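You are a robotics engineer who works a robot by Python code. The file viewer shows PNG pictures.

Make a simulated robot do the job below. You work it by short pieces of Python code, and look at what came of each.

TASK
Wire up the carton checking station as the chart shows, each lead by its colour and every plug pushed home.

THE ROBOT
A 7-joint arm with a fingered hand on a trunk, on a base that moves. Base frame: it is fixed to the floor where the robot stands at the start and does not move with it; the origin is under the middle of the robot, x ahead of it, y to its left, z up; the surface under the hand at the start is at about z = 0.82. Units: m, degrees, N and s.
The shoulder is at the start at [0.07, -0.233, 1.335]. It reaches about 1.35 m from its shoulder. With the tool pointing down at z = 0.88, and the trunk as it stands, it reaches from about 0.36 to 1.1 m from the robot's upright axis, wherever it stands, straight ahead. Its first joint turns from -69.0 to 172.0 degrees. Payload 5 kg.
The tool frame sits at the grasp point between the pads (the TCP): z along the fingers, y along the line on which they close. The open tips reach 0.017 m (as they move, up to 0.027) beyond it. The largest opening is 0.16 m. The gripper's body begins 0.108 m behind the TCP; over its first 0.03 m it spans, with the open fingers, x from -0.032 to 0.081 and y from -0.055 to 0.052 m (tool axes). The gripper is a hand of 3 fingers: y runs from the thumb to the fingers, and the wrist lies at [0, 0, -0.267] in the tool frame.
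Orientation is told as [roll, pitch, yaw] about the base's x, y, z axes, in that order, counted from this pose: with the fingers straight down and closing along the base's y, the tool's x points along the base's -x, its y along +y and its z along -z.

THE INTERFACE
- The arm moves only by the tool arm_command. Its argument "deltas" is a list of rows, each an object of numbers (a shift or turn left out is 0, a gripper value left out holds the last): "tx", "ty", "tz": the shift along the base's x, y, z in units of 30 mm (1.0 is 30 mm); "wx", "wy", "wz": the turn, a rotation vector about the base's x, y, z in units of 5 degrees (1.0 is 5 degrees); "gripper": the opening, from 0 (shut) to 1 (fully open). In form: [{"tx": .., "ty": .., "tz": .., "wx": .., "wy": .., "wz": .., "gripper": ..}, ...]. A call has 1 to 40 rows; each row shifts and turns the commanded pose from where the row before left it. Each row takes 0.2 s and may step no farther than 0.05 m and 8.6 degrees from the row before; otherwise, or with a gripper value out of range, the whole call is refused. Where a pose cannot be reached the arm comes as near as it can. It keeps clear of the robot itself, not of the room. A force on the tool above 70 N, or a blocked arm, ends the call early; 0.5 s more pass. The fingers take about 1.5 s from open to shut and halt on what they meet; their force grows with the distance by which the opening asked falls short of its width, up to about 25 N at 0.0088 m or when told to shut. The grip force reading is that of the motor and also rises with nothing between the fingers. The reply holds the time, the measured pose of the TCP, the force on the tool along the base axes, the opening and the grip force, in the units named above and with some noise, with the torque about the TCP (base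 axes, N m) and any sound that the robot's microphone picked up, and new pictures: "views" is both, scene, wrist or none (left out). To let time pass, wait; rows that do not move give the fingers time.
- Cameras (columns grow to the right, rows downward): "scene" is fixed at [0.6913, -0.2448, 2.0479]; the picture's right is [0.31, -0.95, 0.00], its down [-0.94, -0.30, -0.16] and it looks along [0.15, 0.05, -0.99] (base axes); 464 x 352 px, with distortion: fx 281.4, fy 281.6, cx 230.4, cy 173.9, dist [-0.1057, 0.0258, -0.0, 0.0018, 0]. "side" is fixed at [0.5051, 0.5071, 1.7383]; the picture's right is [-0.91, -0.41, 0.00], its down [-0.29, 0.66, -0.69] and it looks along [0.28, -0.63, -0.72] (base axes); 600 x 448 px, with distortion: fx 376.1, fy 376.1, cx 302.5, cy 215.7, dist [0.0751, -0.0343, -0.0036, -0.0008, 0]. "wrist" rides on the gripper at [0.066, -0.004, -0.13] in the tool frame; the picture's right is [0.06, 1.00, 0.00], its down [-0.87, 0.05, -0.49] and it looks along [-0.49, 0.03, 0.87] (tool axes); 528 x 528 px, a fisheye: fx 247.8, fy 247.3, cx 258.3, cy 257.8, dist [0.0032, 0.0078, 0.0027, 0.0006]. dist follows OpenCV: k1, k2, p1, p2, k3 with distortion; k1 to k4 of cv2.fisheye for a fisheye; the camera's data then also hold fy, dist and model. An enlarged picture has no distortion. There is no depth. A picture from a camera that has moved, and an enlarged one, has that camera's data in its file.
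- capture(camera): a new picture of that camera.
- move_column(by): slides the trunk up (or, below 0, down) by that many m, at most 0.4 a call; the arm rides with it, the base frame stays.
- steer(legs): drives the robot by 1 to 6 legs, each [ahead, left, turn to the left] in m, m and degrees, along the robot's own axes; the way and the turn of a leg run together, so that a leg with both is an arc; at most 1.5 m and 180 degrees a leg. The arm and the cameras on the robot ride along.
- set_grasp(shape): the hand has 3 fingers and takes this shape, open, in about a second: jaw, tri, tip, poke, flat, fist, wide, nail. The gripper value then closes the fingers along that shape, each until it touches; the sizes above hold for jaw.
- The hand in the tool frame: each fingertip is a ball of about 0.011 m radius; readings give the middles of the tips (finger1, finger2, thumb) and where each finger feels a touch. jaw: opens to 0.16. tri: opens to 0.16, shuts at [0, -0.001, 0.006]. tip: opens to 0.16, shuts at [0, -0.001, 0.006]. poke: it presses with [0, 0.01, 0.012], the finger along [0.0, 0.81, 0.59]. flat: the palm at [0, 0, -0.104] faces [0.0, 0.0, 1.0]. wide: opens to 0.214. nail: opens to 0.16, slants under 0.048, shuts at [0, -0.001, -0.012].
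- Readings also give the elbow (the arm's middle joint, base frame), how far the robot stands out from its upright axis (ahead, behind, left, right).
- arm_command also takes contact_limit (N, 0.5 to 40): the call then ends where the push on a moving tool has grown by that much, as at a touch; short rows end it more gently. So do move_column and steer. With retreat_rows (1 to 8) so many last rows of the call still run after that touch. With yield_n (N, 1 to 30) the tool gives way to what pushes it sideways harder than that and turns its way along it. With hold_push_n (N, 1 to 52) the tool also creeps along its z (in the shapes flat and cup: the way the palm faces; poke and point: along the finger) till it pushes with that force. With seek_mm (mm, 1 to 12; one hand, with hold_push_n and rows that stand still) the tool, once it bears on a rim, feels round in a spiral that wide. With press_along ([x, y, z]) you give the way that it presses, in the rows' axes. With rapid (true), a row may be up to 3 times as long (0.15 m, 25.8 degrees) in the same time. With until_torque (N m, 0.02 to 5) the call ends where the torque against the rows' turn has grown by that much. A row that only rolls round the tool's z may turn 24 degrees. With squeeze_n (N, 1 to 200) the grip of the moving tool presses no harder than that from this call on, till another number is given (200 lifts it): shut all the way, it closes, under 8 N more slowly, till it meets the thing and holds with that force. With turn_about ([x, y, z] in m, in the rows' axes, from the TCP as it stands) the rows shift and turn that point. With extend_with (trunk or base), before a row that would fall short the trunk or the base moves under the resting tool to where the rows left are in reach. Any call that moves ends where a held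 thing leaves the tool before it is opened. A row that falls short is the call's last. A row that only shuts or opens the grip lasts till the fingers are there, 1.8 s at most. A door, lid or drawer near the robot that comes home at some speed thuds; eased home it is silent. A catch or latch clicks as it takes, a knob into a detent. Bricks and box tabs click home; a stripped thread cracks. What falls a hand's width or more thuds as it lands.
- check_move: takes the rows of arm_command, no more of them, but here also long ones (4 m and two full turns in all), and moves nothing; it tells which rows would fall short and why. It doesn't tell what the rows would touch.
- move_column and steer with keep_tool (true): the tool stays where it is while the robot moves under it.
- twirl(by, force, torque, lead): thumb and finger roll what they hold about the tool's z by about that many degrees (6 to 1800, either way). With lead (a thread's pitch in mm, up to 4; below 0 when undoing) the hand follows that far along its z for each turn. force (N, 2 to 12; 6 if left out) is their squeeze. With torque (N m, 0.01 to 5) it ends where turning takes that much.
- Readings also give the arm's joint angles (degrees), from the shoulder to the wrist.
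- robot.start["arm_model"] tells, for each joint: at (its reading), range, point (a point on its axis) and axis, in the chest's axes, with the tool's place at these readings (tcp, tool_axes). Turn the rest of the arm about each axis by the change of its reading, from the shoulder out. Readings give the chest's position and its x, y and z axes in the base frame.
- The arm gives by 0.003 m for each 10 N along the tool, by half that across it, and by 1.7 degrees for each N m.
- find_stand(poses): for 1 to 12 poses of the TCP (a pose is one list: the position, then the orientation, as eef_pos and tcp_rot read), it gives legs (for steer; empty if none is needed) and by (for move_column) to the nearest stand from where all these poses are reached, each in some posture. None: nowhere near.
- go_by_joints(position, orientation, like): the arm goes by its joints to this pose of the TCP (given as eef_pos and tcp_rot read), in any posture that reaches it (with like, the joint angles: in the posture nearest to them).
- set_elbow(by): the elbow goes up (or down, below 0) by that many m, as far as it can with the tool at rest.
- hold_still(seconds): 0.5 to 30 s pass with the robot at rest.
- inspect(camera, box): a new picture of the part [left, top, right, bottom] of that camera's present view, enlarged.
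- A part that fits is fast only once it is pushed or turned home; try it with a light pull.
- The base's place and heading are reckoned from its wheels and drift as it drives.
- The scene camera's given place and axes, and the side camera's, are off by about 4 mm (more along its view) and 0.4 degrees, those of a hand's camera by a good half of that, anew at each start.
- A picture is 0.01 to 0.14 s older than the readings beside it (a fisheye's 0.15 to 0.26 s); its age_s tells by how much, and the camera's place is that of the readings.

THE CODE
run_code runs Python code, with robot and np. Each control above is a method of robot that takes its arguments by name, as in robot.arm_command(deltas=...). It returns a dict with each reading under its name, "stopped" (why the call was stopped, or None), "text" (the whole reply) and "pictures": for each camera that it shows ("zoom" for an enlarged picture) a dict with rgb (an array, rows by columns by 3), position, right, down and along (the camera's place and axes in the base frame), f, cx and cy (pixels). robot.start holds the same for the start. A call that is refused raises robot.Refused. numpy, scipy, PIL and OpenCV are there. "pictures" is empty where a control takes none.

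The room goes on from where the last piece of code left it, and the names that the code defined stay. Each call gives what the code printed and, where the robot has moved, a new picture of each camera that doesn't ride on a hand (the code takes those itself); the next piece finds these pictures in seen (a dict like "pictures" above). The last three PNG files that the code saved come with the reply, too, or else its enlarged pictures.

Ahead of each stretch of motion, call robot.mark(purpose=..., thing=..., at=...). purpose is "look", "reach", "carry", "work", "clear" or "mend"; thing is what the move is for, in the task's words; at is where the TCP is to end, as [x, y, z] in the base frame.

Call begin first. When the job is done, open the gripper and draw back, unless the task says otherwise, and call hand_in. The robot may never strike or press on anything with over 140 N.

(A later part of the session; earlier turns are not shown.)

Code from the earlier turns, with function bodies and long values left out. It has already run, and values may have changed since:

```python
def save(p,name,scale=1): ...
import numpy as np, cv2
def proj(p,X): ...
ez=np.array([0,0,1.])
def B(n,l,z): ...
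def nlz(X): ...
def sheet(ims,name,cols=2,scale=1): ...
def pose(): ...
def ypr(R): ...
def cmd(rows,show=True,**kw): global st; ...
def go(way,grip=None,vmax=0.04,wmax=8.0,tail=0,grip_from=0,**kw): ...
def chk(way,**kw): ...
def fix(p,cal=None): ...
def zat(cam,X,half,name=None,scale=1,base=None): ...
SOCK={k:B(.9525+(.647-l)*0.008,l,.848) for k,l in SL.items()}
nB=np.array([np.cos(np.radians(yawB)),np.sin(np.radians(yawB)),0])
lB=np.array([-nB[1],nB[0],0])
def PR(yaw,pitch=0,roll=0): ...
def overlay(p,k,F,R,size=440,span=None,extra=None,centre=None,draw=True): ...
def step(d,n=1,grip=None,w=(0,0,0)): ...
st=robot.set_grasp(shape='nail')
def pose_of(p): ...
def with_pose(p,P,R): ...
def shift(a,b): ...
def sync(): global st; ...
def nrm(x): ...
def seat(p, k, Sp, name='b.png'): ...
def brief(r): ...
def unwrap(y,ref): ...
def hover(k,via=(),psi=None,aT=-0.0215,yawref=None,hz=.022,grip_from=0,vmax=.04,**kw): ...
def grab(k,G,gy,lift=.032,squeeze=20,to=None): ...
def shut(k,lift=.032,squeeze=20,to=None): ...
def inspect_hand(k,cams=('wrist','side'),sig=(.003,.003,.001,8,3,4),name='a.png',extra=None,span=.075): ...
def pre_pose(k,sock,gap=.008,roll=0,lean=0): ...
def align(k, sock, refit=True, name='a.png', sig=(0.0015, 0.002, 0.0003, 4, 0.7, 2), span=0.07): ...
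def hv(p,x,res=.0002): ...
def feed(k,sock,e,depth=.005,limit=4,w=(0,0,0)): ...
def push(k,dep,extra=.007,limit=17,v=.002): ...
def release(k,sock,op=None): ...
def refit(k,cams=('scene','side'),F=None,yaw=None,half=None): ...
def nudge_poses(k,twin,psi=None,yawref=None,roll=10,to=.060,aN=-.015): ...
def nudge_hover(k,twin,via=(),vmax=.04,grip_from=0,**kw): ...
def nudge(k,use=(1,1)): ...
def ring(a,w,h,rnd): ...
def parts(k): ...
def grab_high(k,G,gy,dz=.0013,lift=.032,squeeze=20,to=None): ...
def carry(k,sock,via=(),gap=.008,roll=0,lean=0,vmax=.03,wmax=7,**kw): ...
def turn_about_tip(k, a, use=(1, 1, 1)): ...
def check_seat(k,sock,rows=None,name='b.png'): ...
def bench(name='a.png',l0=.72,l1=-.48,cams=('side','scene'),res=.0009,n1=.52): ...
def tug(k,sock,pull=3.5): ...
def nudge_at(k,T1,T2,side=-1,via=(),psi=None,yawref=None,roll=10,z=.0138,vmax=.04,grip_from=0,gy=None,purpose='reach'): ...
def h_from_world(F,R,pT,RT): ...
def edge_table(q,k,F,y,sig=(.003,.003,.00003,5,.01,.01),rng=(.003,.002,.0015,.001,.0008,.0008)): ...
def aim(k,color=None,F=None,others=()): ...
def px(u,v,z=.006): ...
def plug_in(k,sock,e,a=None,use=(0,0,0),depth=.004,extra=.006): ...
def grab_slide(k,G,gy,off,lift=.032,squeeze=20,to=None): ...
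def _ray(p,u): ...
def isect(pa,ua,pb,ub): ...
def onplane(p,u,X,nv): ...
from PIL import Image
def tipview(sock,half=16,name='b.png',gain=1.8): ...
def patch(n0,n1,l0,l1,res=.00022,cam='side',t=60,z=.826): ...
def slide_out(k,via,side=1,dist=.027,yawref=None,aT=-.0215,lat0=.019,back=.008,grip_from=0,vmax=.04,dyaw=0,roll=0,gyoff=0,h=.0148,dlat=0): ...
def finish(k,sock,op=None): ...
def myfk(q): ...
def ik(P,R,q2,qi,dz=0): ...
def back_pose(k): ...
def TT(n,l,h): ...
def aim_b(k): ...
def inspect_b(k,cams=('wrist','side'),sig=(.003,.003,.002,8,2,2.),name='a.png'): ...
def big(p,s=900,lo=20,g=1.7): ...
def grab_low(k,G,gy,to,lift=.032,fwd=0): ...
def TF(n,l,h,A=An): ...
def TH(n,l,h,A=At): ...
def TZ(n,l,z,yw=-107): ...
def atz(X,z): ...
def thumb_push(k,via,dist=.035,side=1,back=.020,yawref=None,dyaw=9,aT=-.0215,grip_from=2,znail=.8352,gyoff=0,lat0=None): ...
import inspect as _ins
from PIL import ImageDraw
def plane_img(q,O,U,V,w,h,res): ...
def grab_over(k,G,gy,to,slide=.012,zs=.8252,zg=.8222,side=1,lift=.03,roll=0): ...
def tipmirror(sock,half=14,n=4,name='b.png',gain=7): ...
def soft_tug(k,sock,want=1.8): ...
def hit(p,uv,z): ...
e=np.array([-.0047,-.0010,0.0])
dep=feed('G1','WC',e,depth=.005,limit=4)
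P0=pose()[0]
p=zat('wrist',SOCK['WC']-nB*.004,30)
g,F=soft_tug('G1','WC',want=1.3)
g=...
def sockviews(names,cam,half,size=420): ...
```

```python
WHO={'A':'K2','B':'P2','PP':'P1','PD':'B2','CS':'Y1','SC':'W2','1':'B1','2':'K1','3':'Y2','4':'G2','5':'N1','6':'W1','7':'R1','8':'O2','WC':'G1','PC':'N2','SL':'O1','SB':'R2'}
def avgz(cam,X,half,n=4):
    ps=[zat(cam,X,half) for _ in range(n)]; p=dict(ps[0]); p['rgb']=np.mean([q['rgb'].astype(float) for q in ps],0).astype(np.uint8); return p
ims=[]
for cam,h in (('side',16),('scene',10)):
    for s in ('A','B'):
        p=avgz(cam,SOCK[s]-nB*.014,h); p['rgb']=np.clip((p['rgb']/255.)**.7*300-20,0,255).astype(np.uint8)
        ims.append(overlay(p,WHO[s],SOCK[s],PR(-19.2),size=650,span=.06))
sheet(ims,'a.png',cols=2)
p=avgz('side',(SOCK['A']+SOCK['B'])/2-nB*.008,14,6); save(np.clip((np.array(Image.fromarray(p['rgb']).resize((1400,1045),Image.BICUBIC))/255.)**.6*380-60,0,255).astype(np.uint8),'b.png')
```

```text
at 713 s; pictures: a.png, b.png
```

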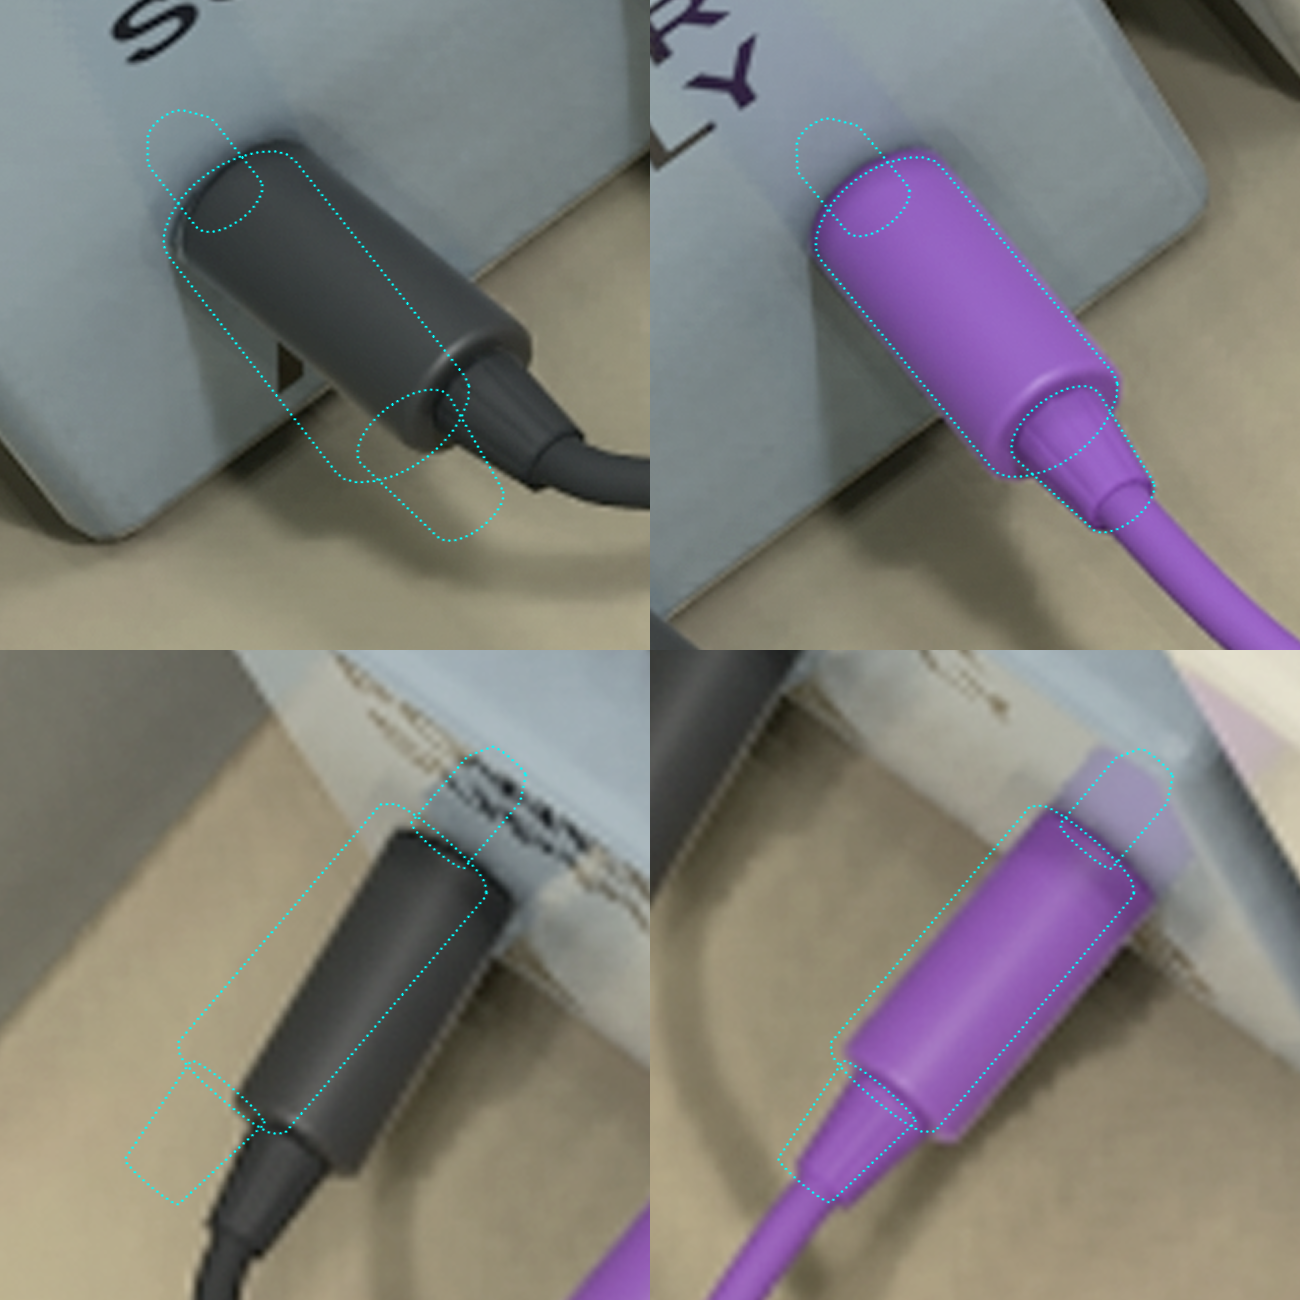

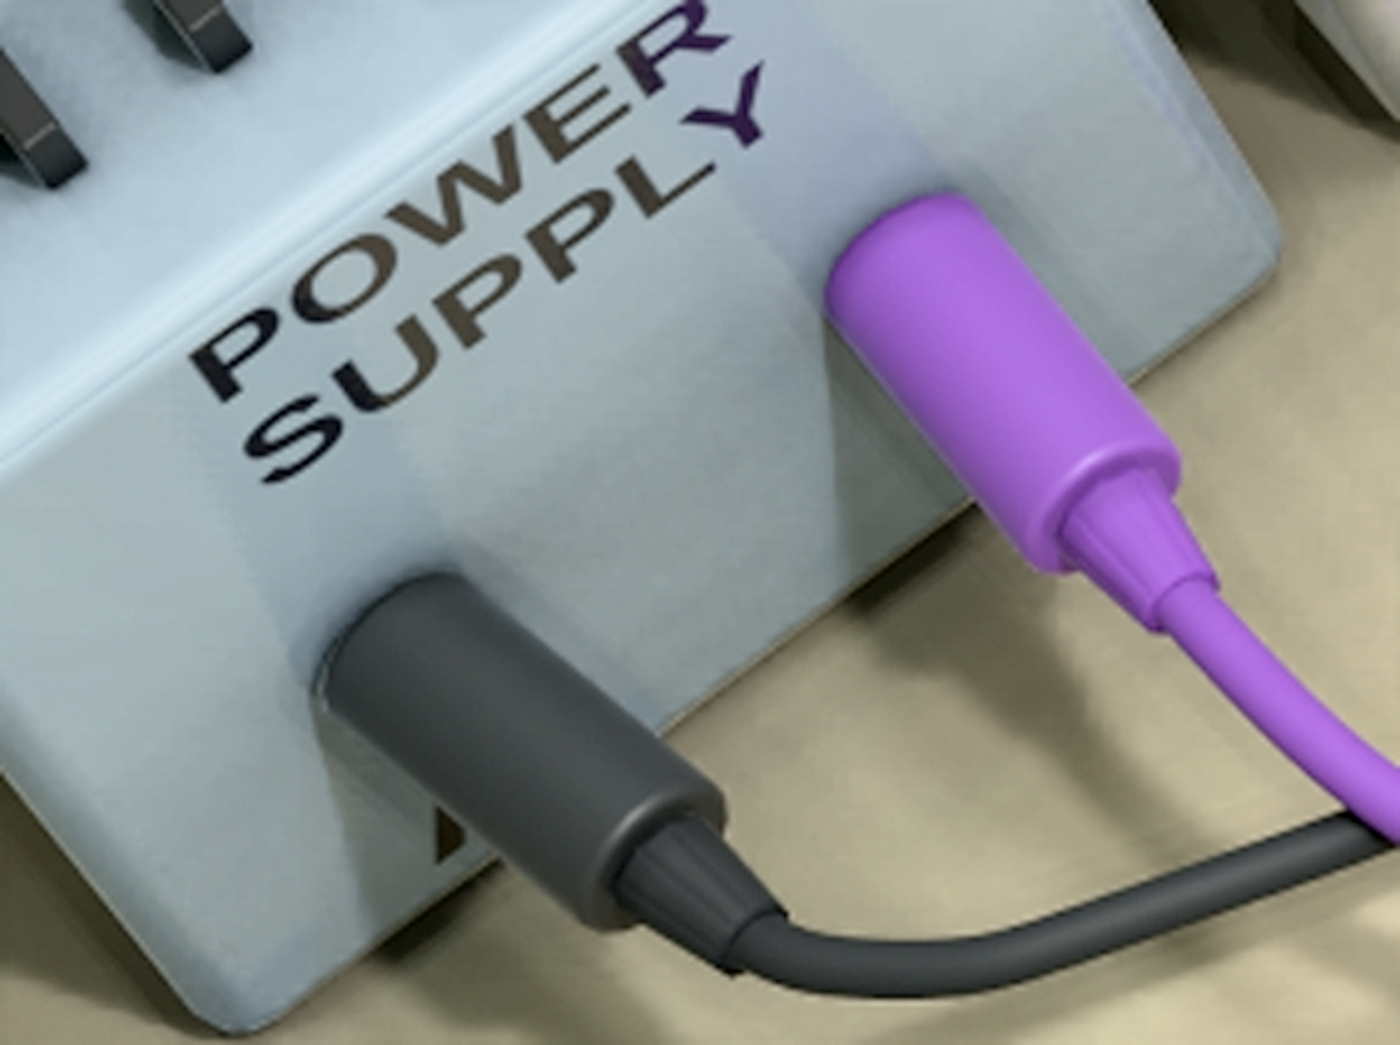

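```python
img=np.array(patch(.68,.98,.68,-.12,res=.00055,t=90)); save(img,'a.png')
p=avgz('side',B(.87,.36,.84),50,2); save(big(p,1300,10,1.4),'b.png')
img=np.array(patch(.68,.98,.68,-.12,res=.00055,t=60,cam='scene',z=.84)); save(img,'c.png')
```

```text
at 713 s; pictures: a.png, b.png, c.png
```

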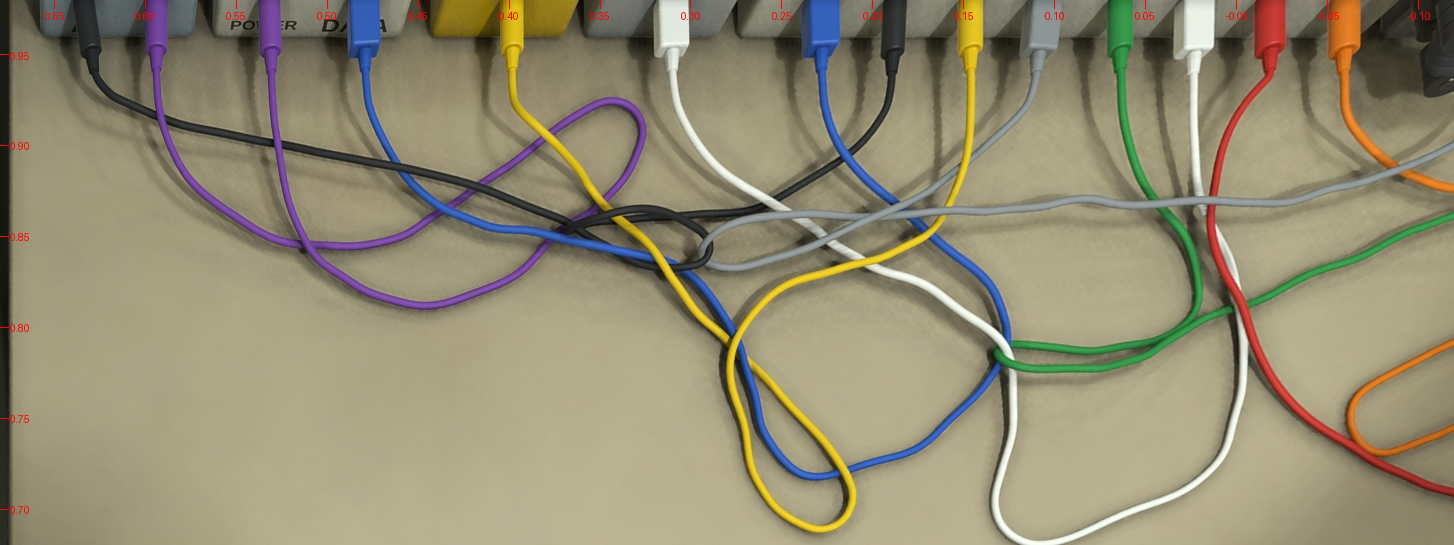

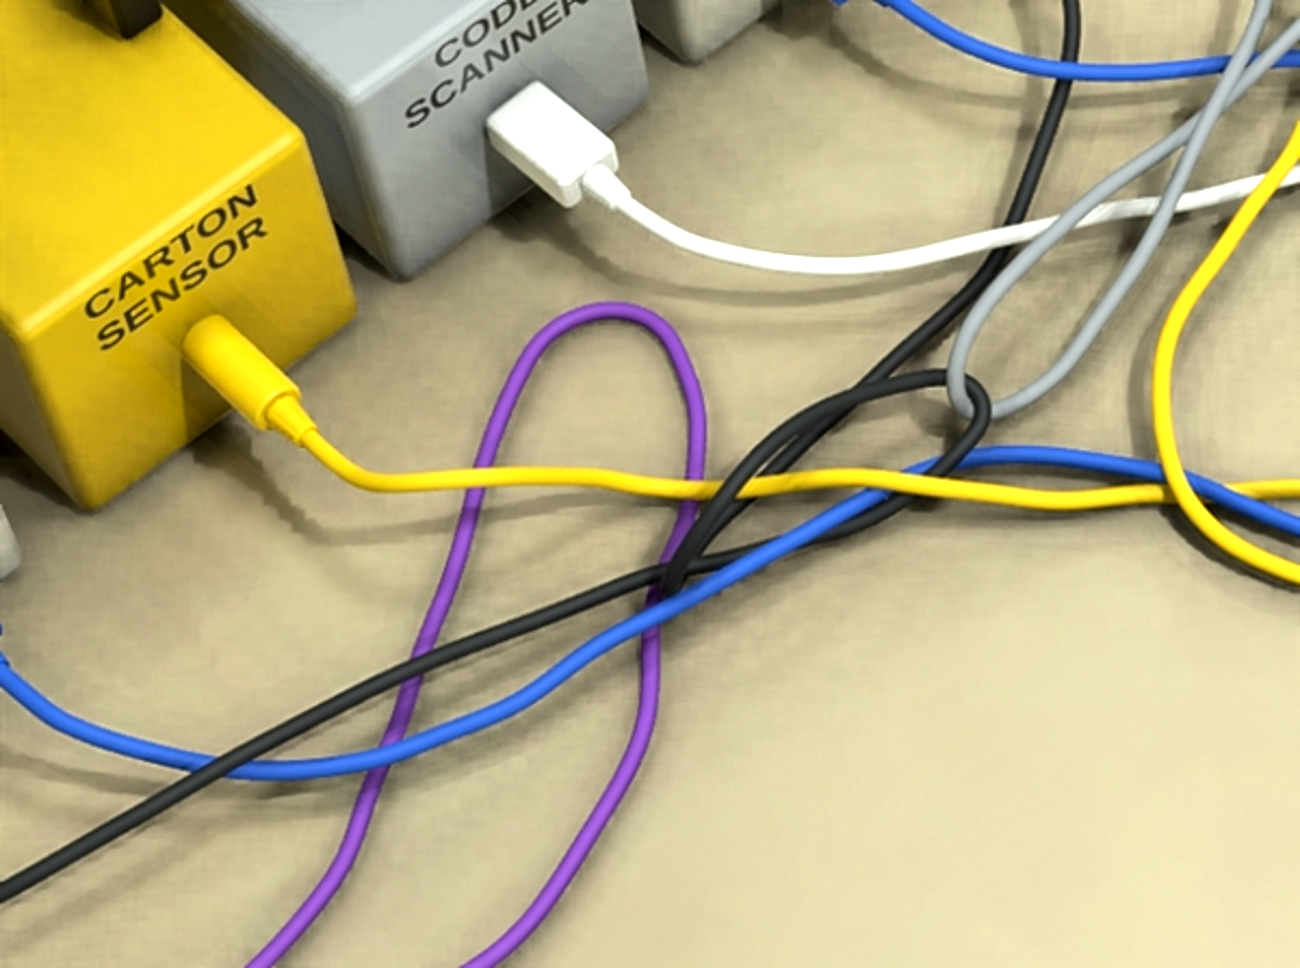

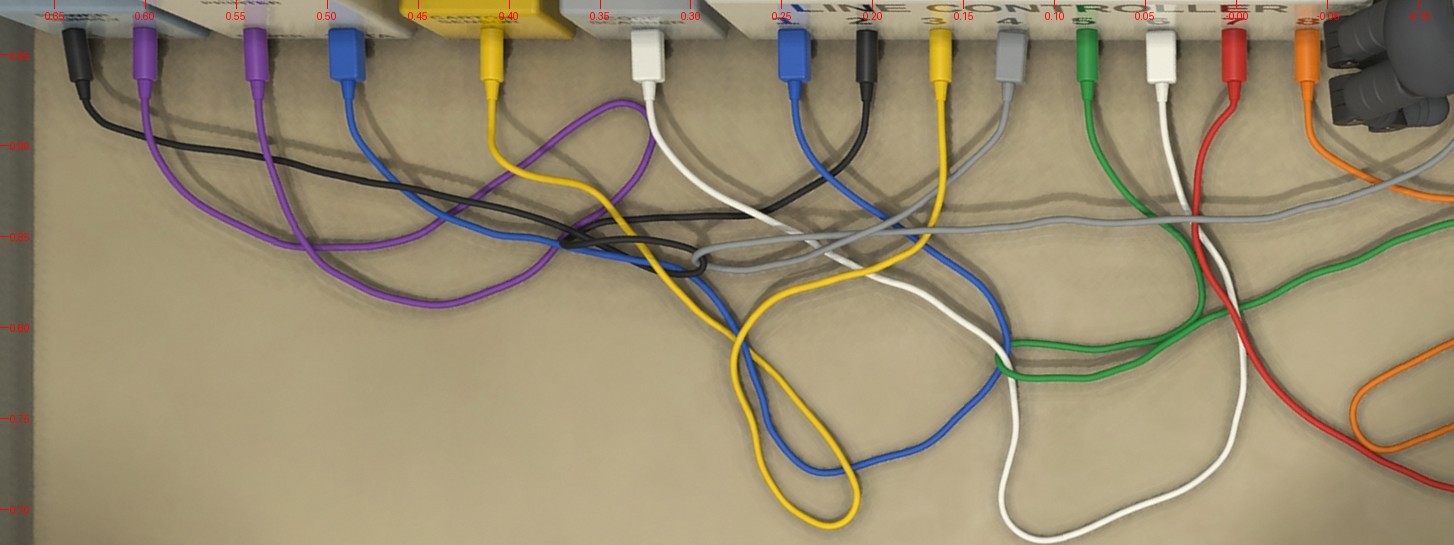

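```python
sync(); P,R=pose(); A0=tuple(ypr(R))
robot.mark(purpose='clear',thing='grey plug in WEIGHING CELL',at=B(.87,-.08,.93).tolist())
go([(P+ez*.035-nB*.014,A0),(B(.87,-.08,.93),(-17,0,0))],vmax=.03)
robot.mark(purpose='mend',thing='black plug in POWER SUPPLY A',at=B(.934,.634,.861).tolist())
r=robot.set_grasp(shape='jaw'); print(r['text'][:400])
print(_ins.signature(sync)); sync()
way=[(B(.865,.25,.94),(-17,0,0)),(B(.895,.565,.915),(-17,0,2))]; chk(way)
go(way,grip=.017,vmax=.045,tail=2); print(st['fingertips'])
```

```text
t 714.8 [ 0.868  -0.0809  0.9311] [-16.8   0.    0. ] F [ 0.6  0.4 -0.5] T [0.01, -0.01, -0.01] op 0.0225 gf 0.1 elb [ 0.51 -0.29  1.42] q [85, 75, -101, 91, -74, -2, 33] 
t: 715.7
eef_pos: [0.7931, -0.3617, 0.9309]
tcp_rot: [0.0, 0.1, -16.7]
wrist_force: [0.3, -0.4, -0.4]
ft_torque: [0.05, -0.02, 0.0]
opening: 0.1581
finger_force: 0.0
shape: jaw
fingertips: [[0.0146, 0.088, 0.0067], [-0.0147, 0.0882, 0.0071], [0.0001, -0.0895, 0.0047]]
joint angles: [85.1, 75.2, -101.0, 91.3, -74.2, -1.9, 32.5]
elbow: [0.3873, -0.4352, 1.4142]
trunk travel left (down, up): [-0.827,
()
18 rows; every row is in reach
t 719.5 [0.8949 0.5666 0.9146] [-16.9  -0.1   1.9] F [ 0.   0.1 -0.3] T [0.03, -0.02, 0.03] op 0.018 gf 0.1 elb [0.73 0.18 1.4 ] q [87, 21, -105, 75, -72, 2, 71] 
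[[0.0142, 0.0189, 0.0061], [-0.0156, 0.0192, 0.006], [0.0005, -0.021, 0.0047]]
at 720 s; pictures: scene, side
```

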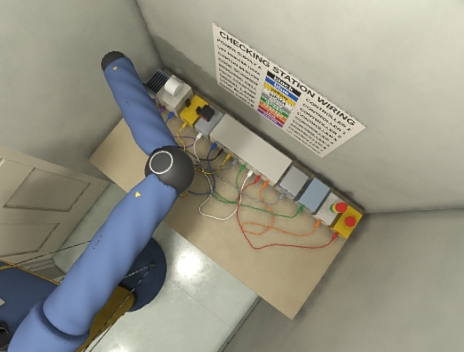

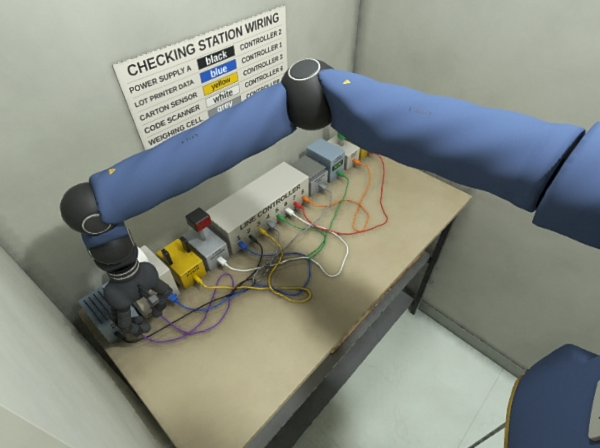

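```python
sync(); P,R=pose()
p=zat('side',P+ez*.05,52); q=fix(p); ims=[]
for x in (0.013,0.026):
    O=P+R@np.array([x,.11,-.14]); im=Image.fromarray(np.clip(plane_img(q,O,-R[:,1],R[:,2],733,600,.0003)*1.5,0,255).astype(np.uint8)); d=ImageDraw.Draw(im)
    for y in np.arange(-.1,.11,.02): u=(.11-y)/.0003; d.line([(u,0),(u,600)],fill=(255,0,0) if abs(y)<1e-6 else (255,255,0),width=1); d.text((u+2,2),'%d'%round(y*1000),fill=(255,0,0))
    for z in np.arange(-.14,.04,.02): v=(z+.14)/.0003; d.line([(0,v),(733,v)],fill=(255,255,0),width=1); d.text((2,v+2),'%d'%round(z*1000),fill=(255,0,0))
    ims.append(np.array(im))
sheet(ims,'a.png',cols=2)
r=robot.capture(camera='wrist'); save(big(r['pictures']['wrist'],1000,0,1.4),'b.png')
p=zat('wrist',SOCK['A']-nB*.015,60); save(overlay(p,'K2',SOCK['A'],PR(-19.2),size=700,span=.10),'c.png')
```

```text
at 720 s; pictures: a.png, b.png, c.png
```

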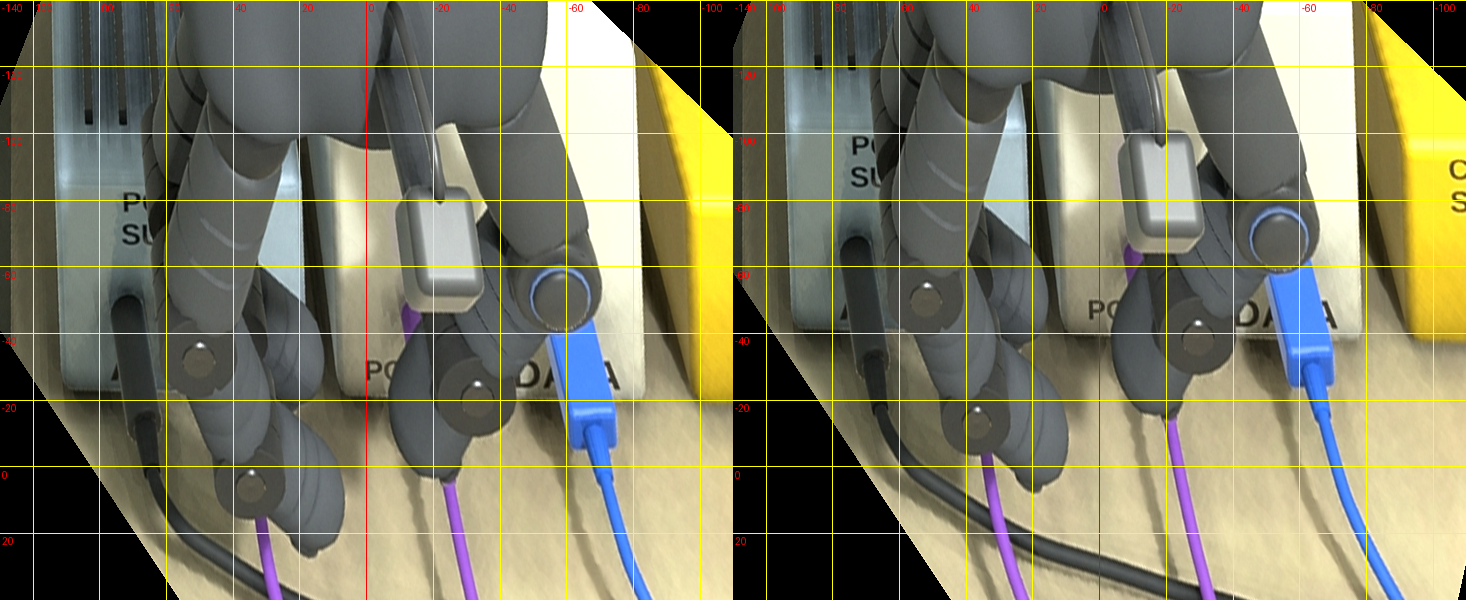

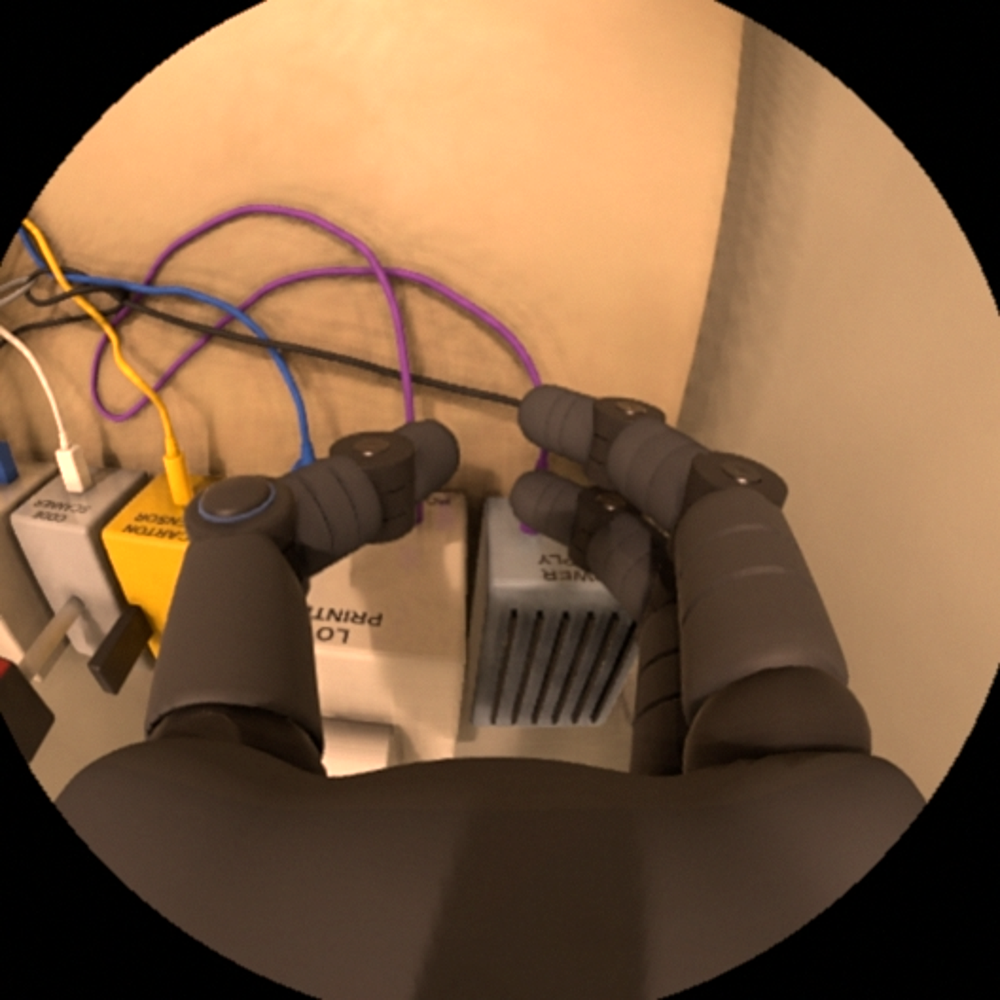

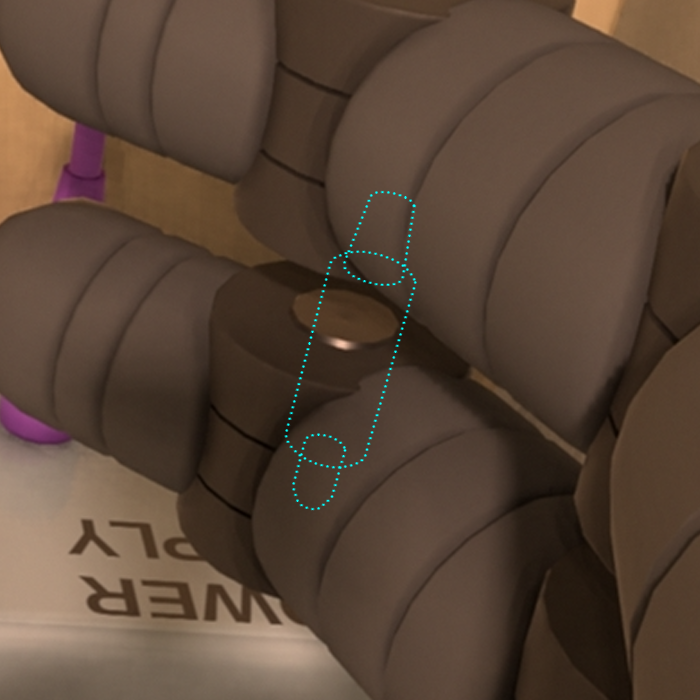

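```python
AA=(-16.5,-1,2)
way=[(B(.92,.625,.90),AA),(B(.9315,.634,.880),AA)]; chk(way)
go(way,vmax=.012,contact_limit=5,tail=2); sync()
p=zat('wrist',SOCK['A']-nB*.02-lB*.01,85); q=with_pose(p,pose()[0],pose_of(p)[1])
im=Image.fromarray(big(p,1000,0,1.6)); d=ImageDraw.Draw(im); s=1000/p['rgb'].shape[1]; P,R=pose()
qq=fix(p)
for t in st['fingertips']:
    c=P+R@np.array(t); c[2]=.8526; uv=proj(qq,np.array([c+.011*(np.cos(a)*nB+np.sin(a)*lB) for a in np.linspace(0,6.28,40)]))*s
    for u in uv: d.ellipse([u[0]-1.5,u[1]-1.5,u[0]+1.5,u[1]+1.5],fill=(0,255,255))
for sk in 'AB':
    uv=proj(qq,np.array([SOCK[sk]-nB*t for t in np.linspace(0,.04,21)]))*s
    for u in uv: d.ellipse([u[0]-1.5,u[1]-1.5,u[0]+1.5,u[1]+1.5],fill=(255,255,0))
im.save('a.png'); p=zat('side',SOCK['A']-nB*.02+ez*.02,30); save(big(p,900,10,1.6),'b.png')
```

```text
4 rows; every row is in reach
t 723.6 [0.933  0.6306 0.8789] [-16.3  -0.8   2. ] F [-0.4  0.6 -0.2] T [0.01, 0.0, 0.03] op 0.018 gf 0.0 elb [0.72 0.26 1.37] q [85, 12, -107, 59, -70, 4, 65]
at 724 s; pictures: scene, side, a.png, b.png
```

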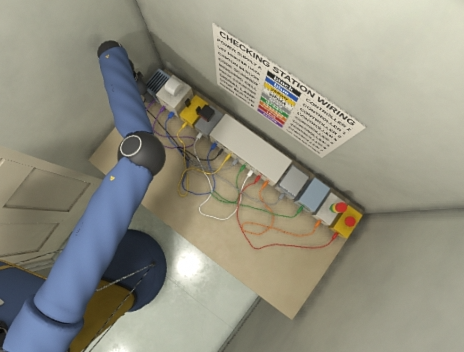

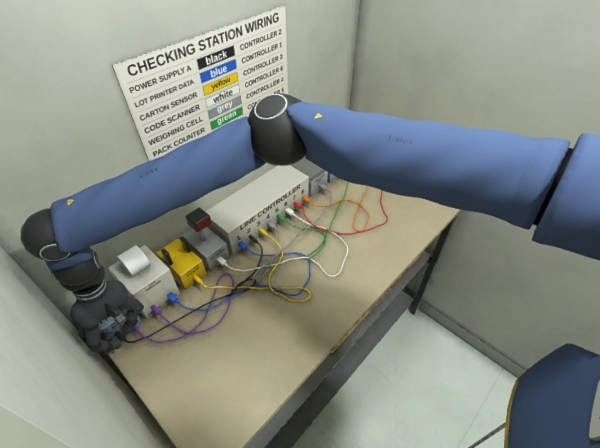

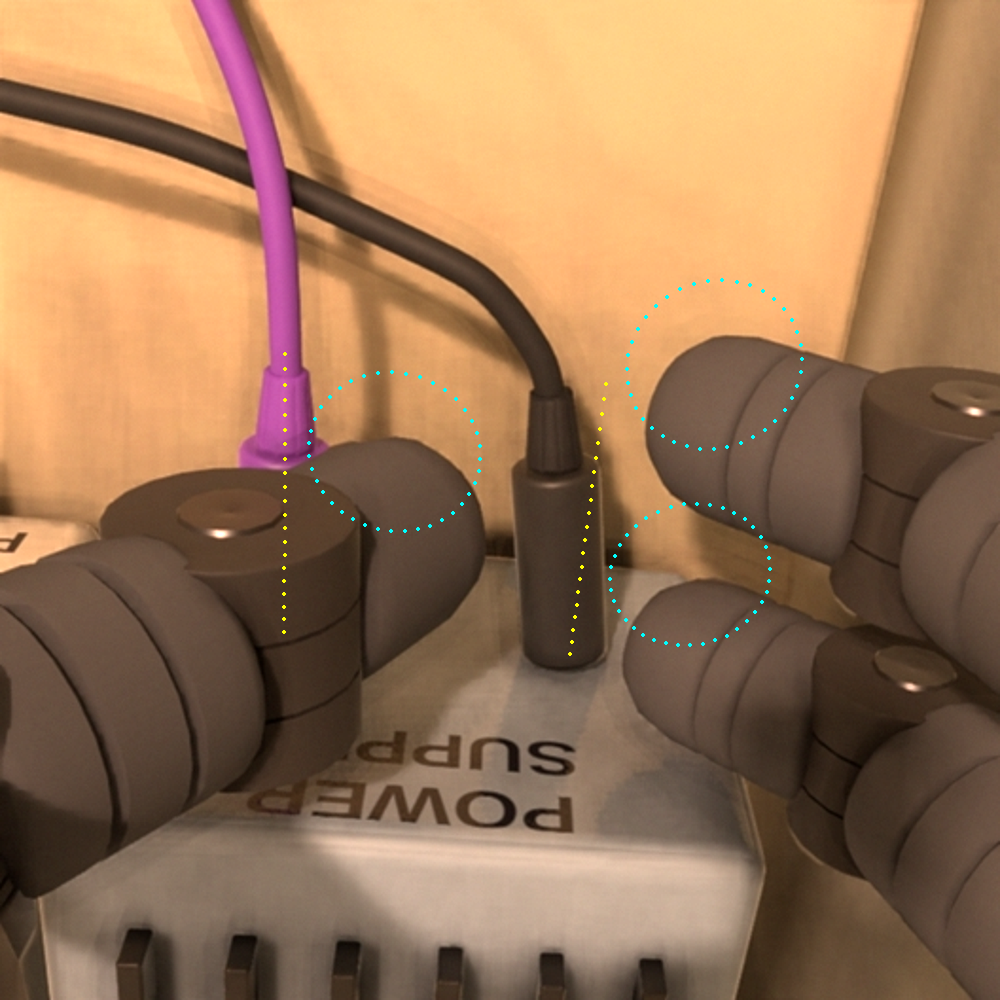

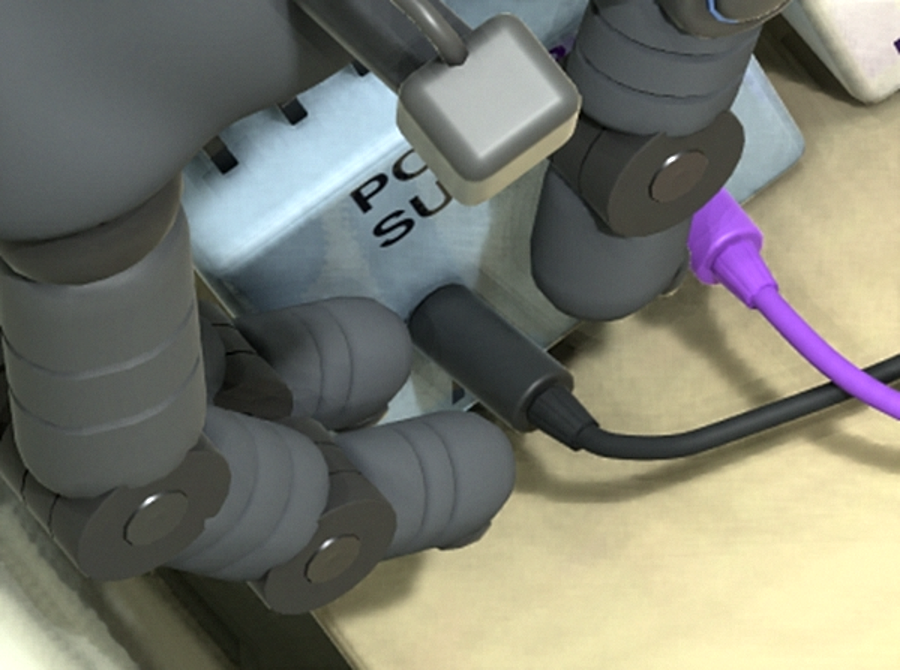

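```python
P=pose()[0]
cmd(step(lB*.003+nB*.0006-ez*.005,1)+step(-ez*.0132,4)+[{},{}],contact_limit=4); sync(); print(st['stopped'])
p=zat('wrist',SOCK['A']-nB*.02-lB*.005,75); save(big(p,900,0,1.6),'a.png')
```

```text
t 725.2 [0.9322 0.637  0.8629] [-16.3  -0.8   2. ] F [ 0.3  0.1 -0.1] T [-0.01, 0.0, 0.01] op 0.018 gf 0.0 elb [0.71 0.28 1.36] q [84, 11, -107, 57, -69, 4, 64] 
None
at 725 s; pictures: scene, side, a.png
```

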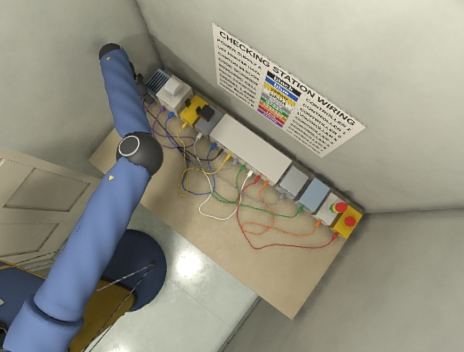

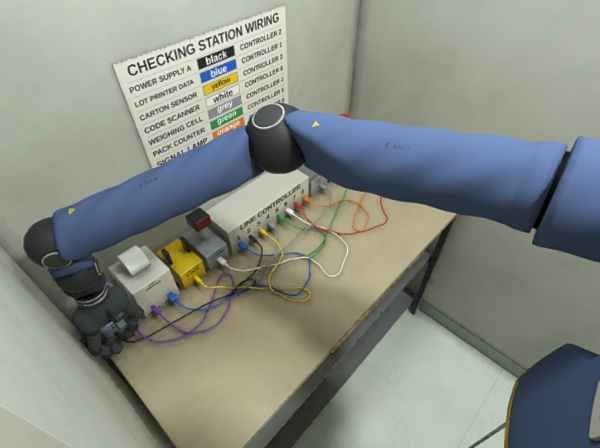

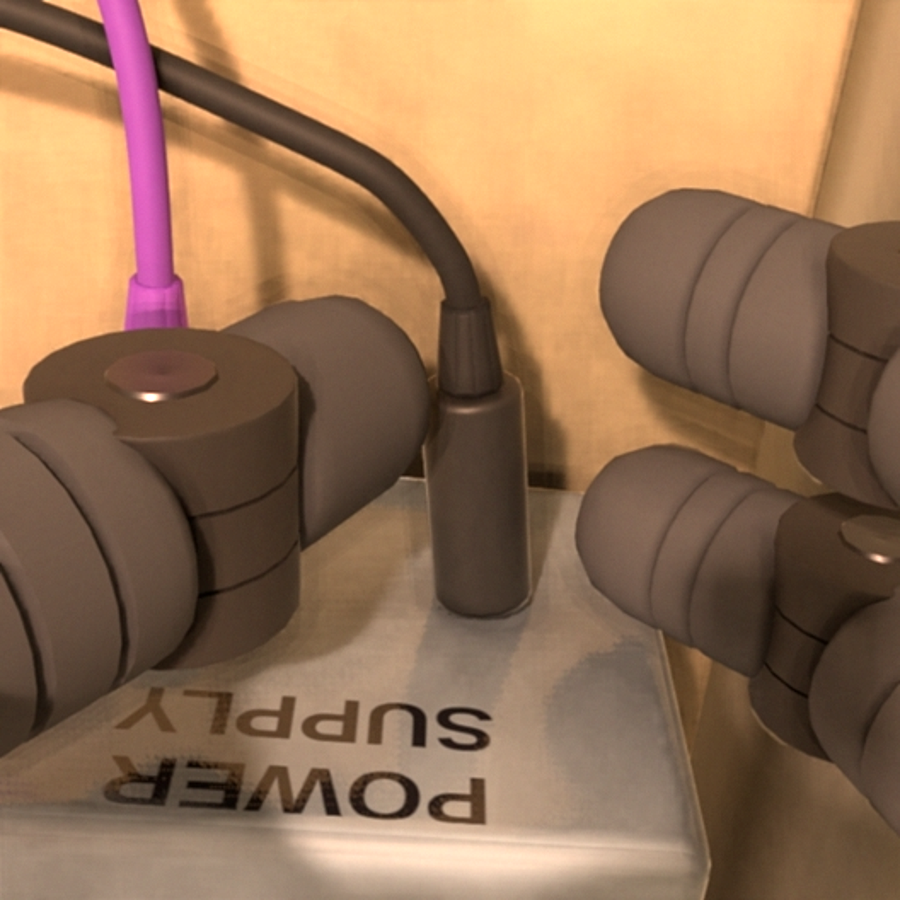

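```python
cmd(step(nB*.0018-ez*.0026-lB*.0003,2)+[{}],contact_limit=4); sync()
cmd([dict(gripper=0.0),{},{}],squeeze_n=7); sync(); print(st['fingertips'])
p=zat('wrist',SOCK['A']-nB*.02,75); q=with_pose(p,pose()[0],pose_of(p)[1]); q['rgb']=big(p,p['rgb'].shape[1],0,1.7); save(overlay(q,'K2',SOCK['A'],PR(-19.2),size=900,span=.085),'a.png')
```

```text
t 726.3 [0.934  0.6354 0.8594] [-16.4  -0.8   2. ] F [-0.4 -0.8  0.9] T [-0.06, 0.0, 0.01] op 0.016 gf 0.1 elb [0.71 0.28 1.36] q [84, 11, -108, 57, -68, 5, 64]  touch: [-, -, [0.0001, -0.0214, 0.0054]]
t 727.8 [0.934  0.6356 0.8595] [-16.4  -0.9   2.1] F [-0.4 -0.   0.2] T [0.0, -0.04, 0.02] op 0.0057 gf 7.1 elb [0.71 0.28 1.36] q [84, 11, -108, 57, -68, 5, 64]  touch: [[0.0119, 0.0005, 0.0074], [-0.015, 0.0048, 0.0081], [-0.0001, -0.0079, 0.0073]]
[[0.0151, 0.0091, 0.0063], [-0.0151, 0.0128, 0.0072], [0.0004, -0.017, 0.0044]]
at 728 s; pictures: scene, side, a.png
```

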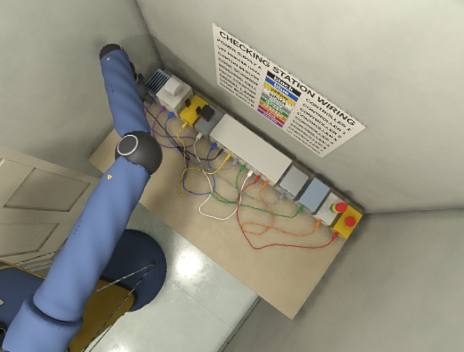

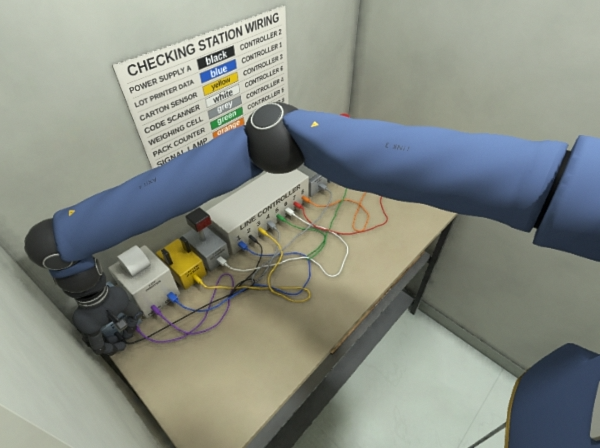

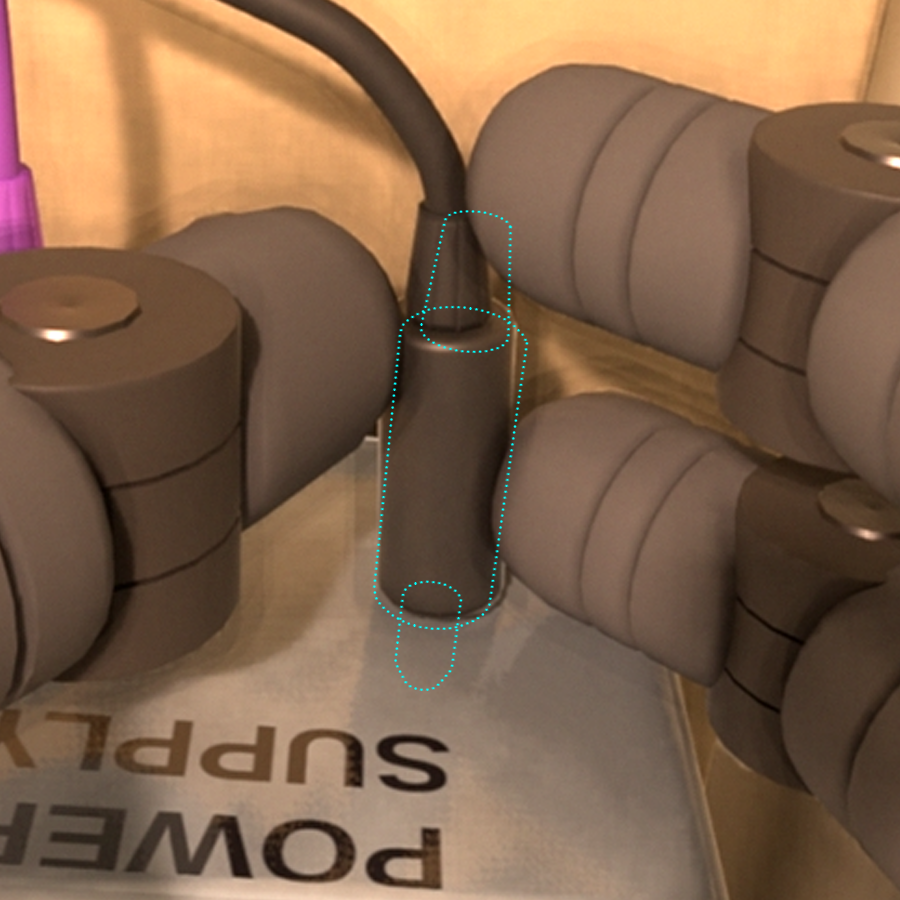

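```python
robot.mark(purpose='mend',thing='black plug in POWER SUPPLY A',at=(pose()[0]+lB*.002+nB*.001).tolist())
cmd(step(lB*.0018,2,w=(0,0,-2.0))+[{},{}],squeeze_n=22); sync()
cmd(step(nB*.005,4)+[{},{}],contact_limit=15); sync(); print(st['fingertips'],'snap' in st['text'])
p=zat('wrist',SOCK['A']-nB*.02,75); q=with_pose(p,pose()[0],pose_of(p)[1]); q['rgb']=big(p,p['rgb'].shape[1],0,1.7); save(overlay(q,'K2',SOCK['A'],PR(-19.2),size=900,span=.085),'a.png')
p=zat('wrist',SOCK['A']-nB*.004,25); save(big(p,800,0,2.0),'c.png'); g=check_seat('K2','A')
```

```text
t 728.7 [0.9346 0.6376 0.8599] [-18.1  -0.7   2.2] F [-2.8 -0.2  0.9] T [0.01, 0.0, 0.08] op 0.0063 gf 21.9 elb [0.71 0.28 1.36] q [84, 11, -108, 56, -68, 5, 66]  touch: [[0.0124, -0.0002, 0.0072], [-0.0157, 0.0053, 0.0073], [0.0, -0.0069, 0.0066]]
t 730.1 [0.9357 0.6385 0.86  ] [-18.5  -0.9   2. ] F [-10.8  -1.6  -0.4] T [0.02, 0.09, -0.02] op 0.0062 gf 21.8 elb [0.71 0.28 1.36] q [83, 10, -108, 56, -68, 5, 66]  touch: [[0.0127, 0.0002, 0.0074], [-0.0142, 0.0046, 0.0071], [0.0003, -0.0072, 0.0059]]
[[0.0151, 0.0076, 0.0047], [-0.0147, 0.0115, 0.0062], [0.0008, -0.0157, 0.0048]] False
match 0.83 gap mm -0.8
at 730 s; pictures: scene, side, a.png, c.png, b.png
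```

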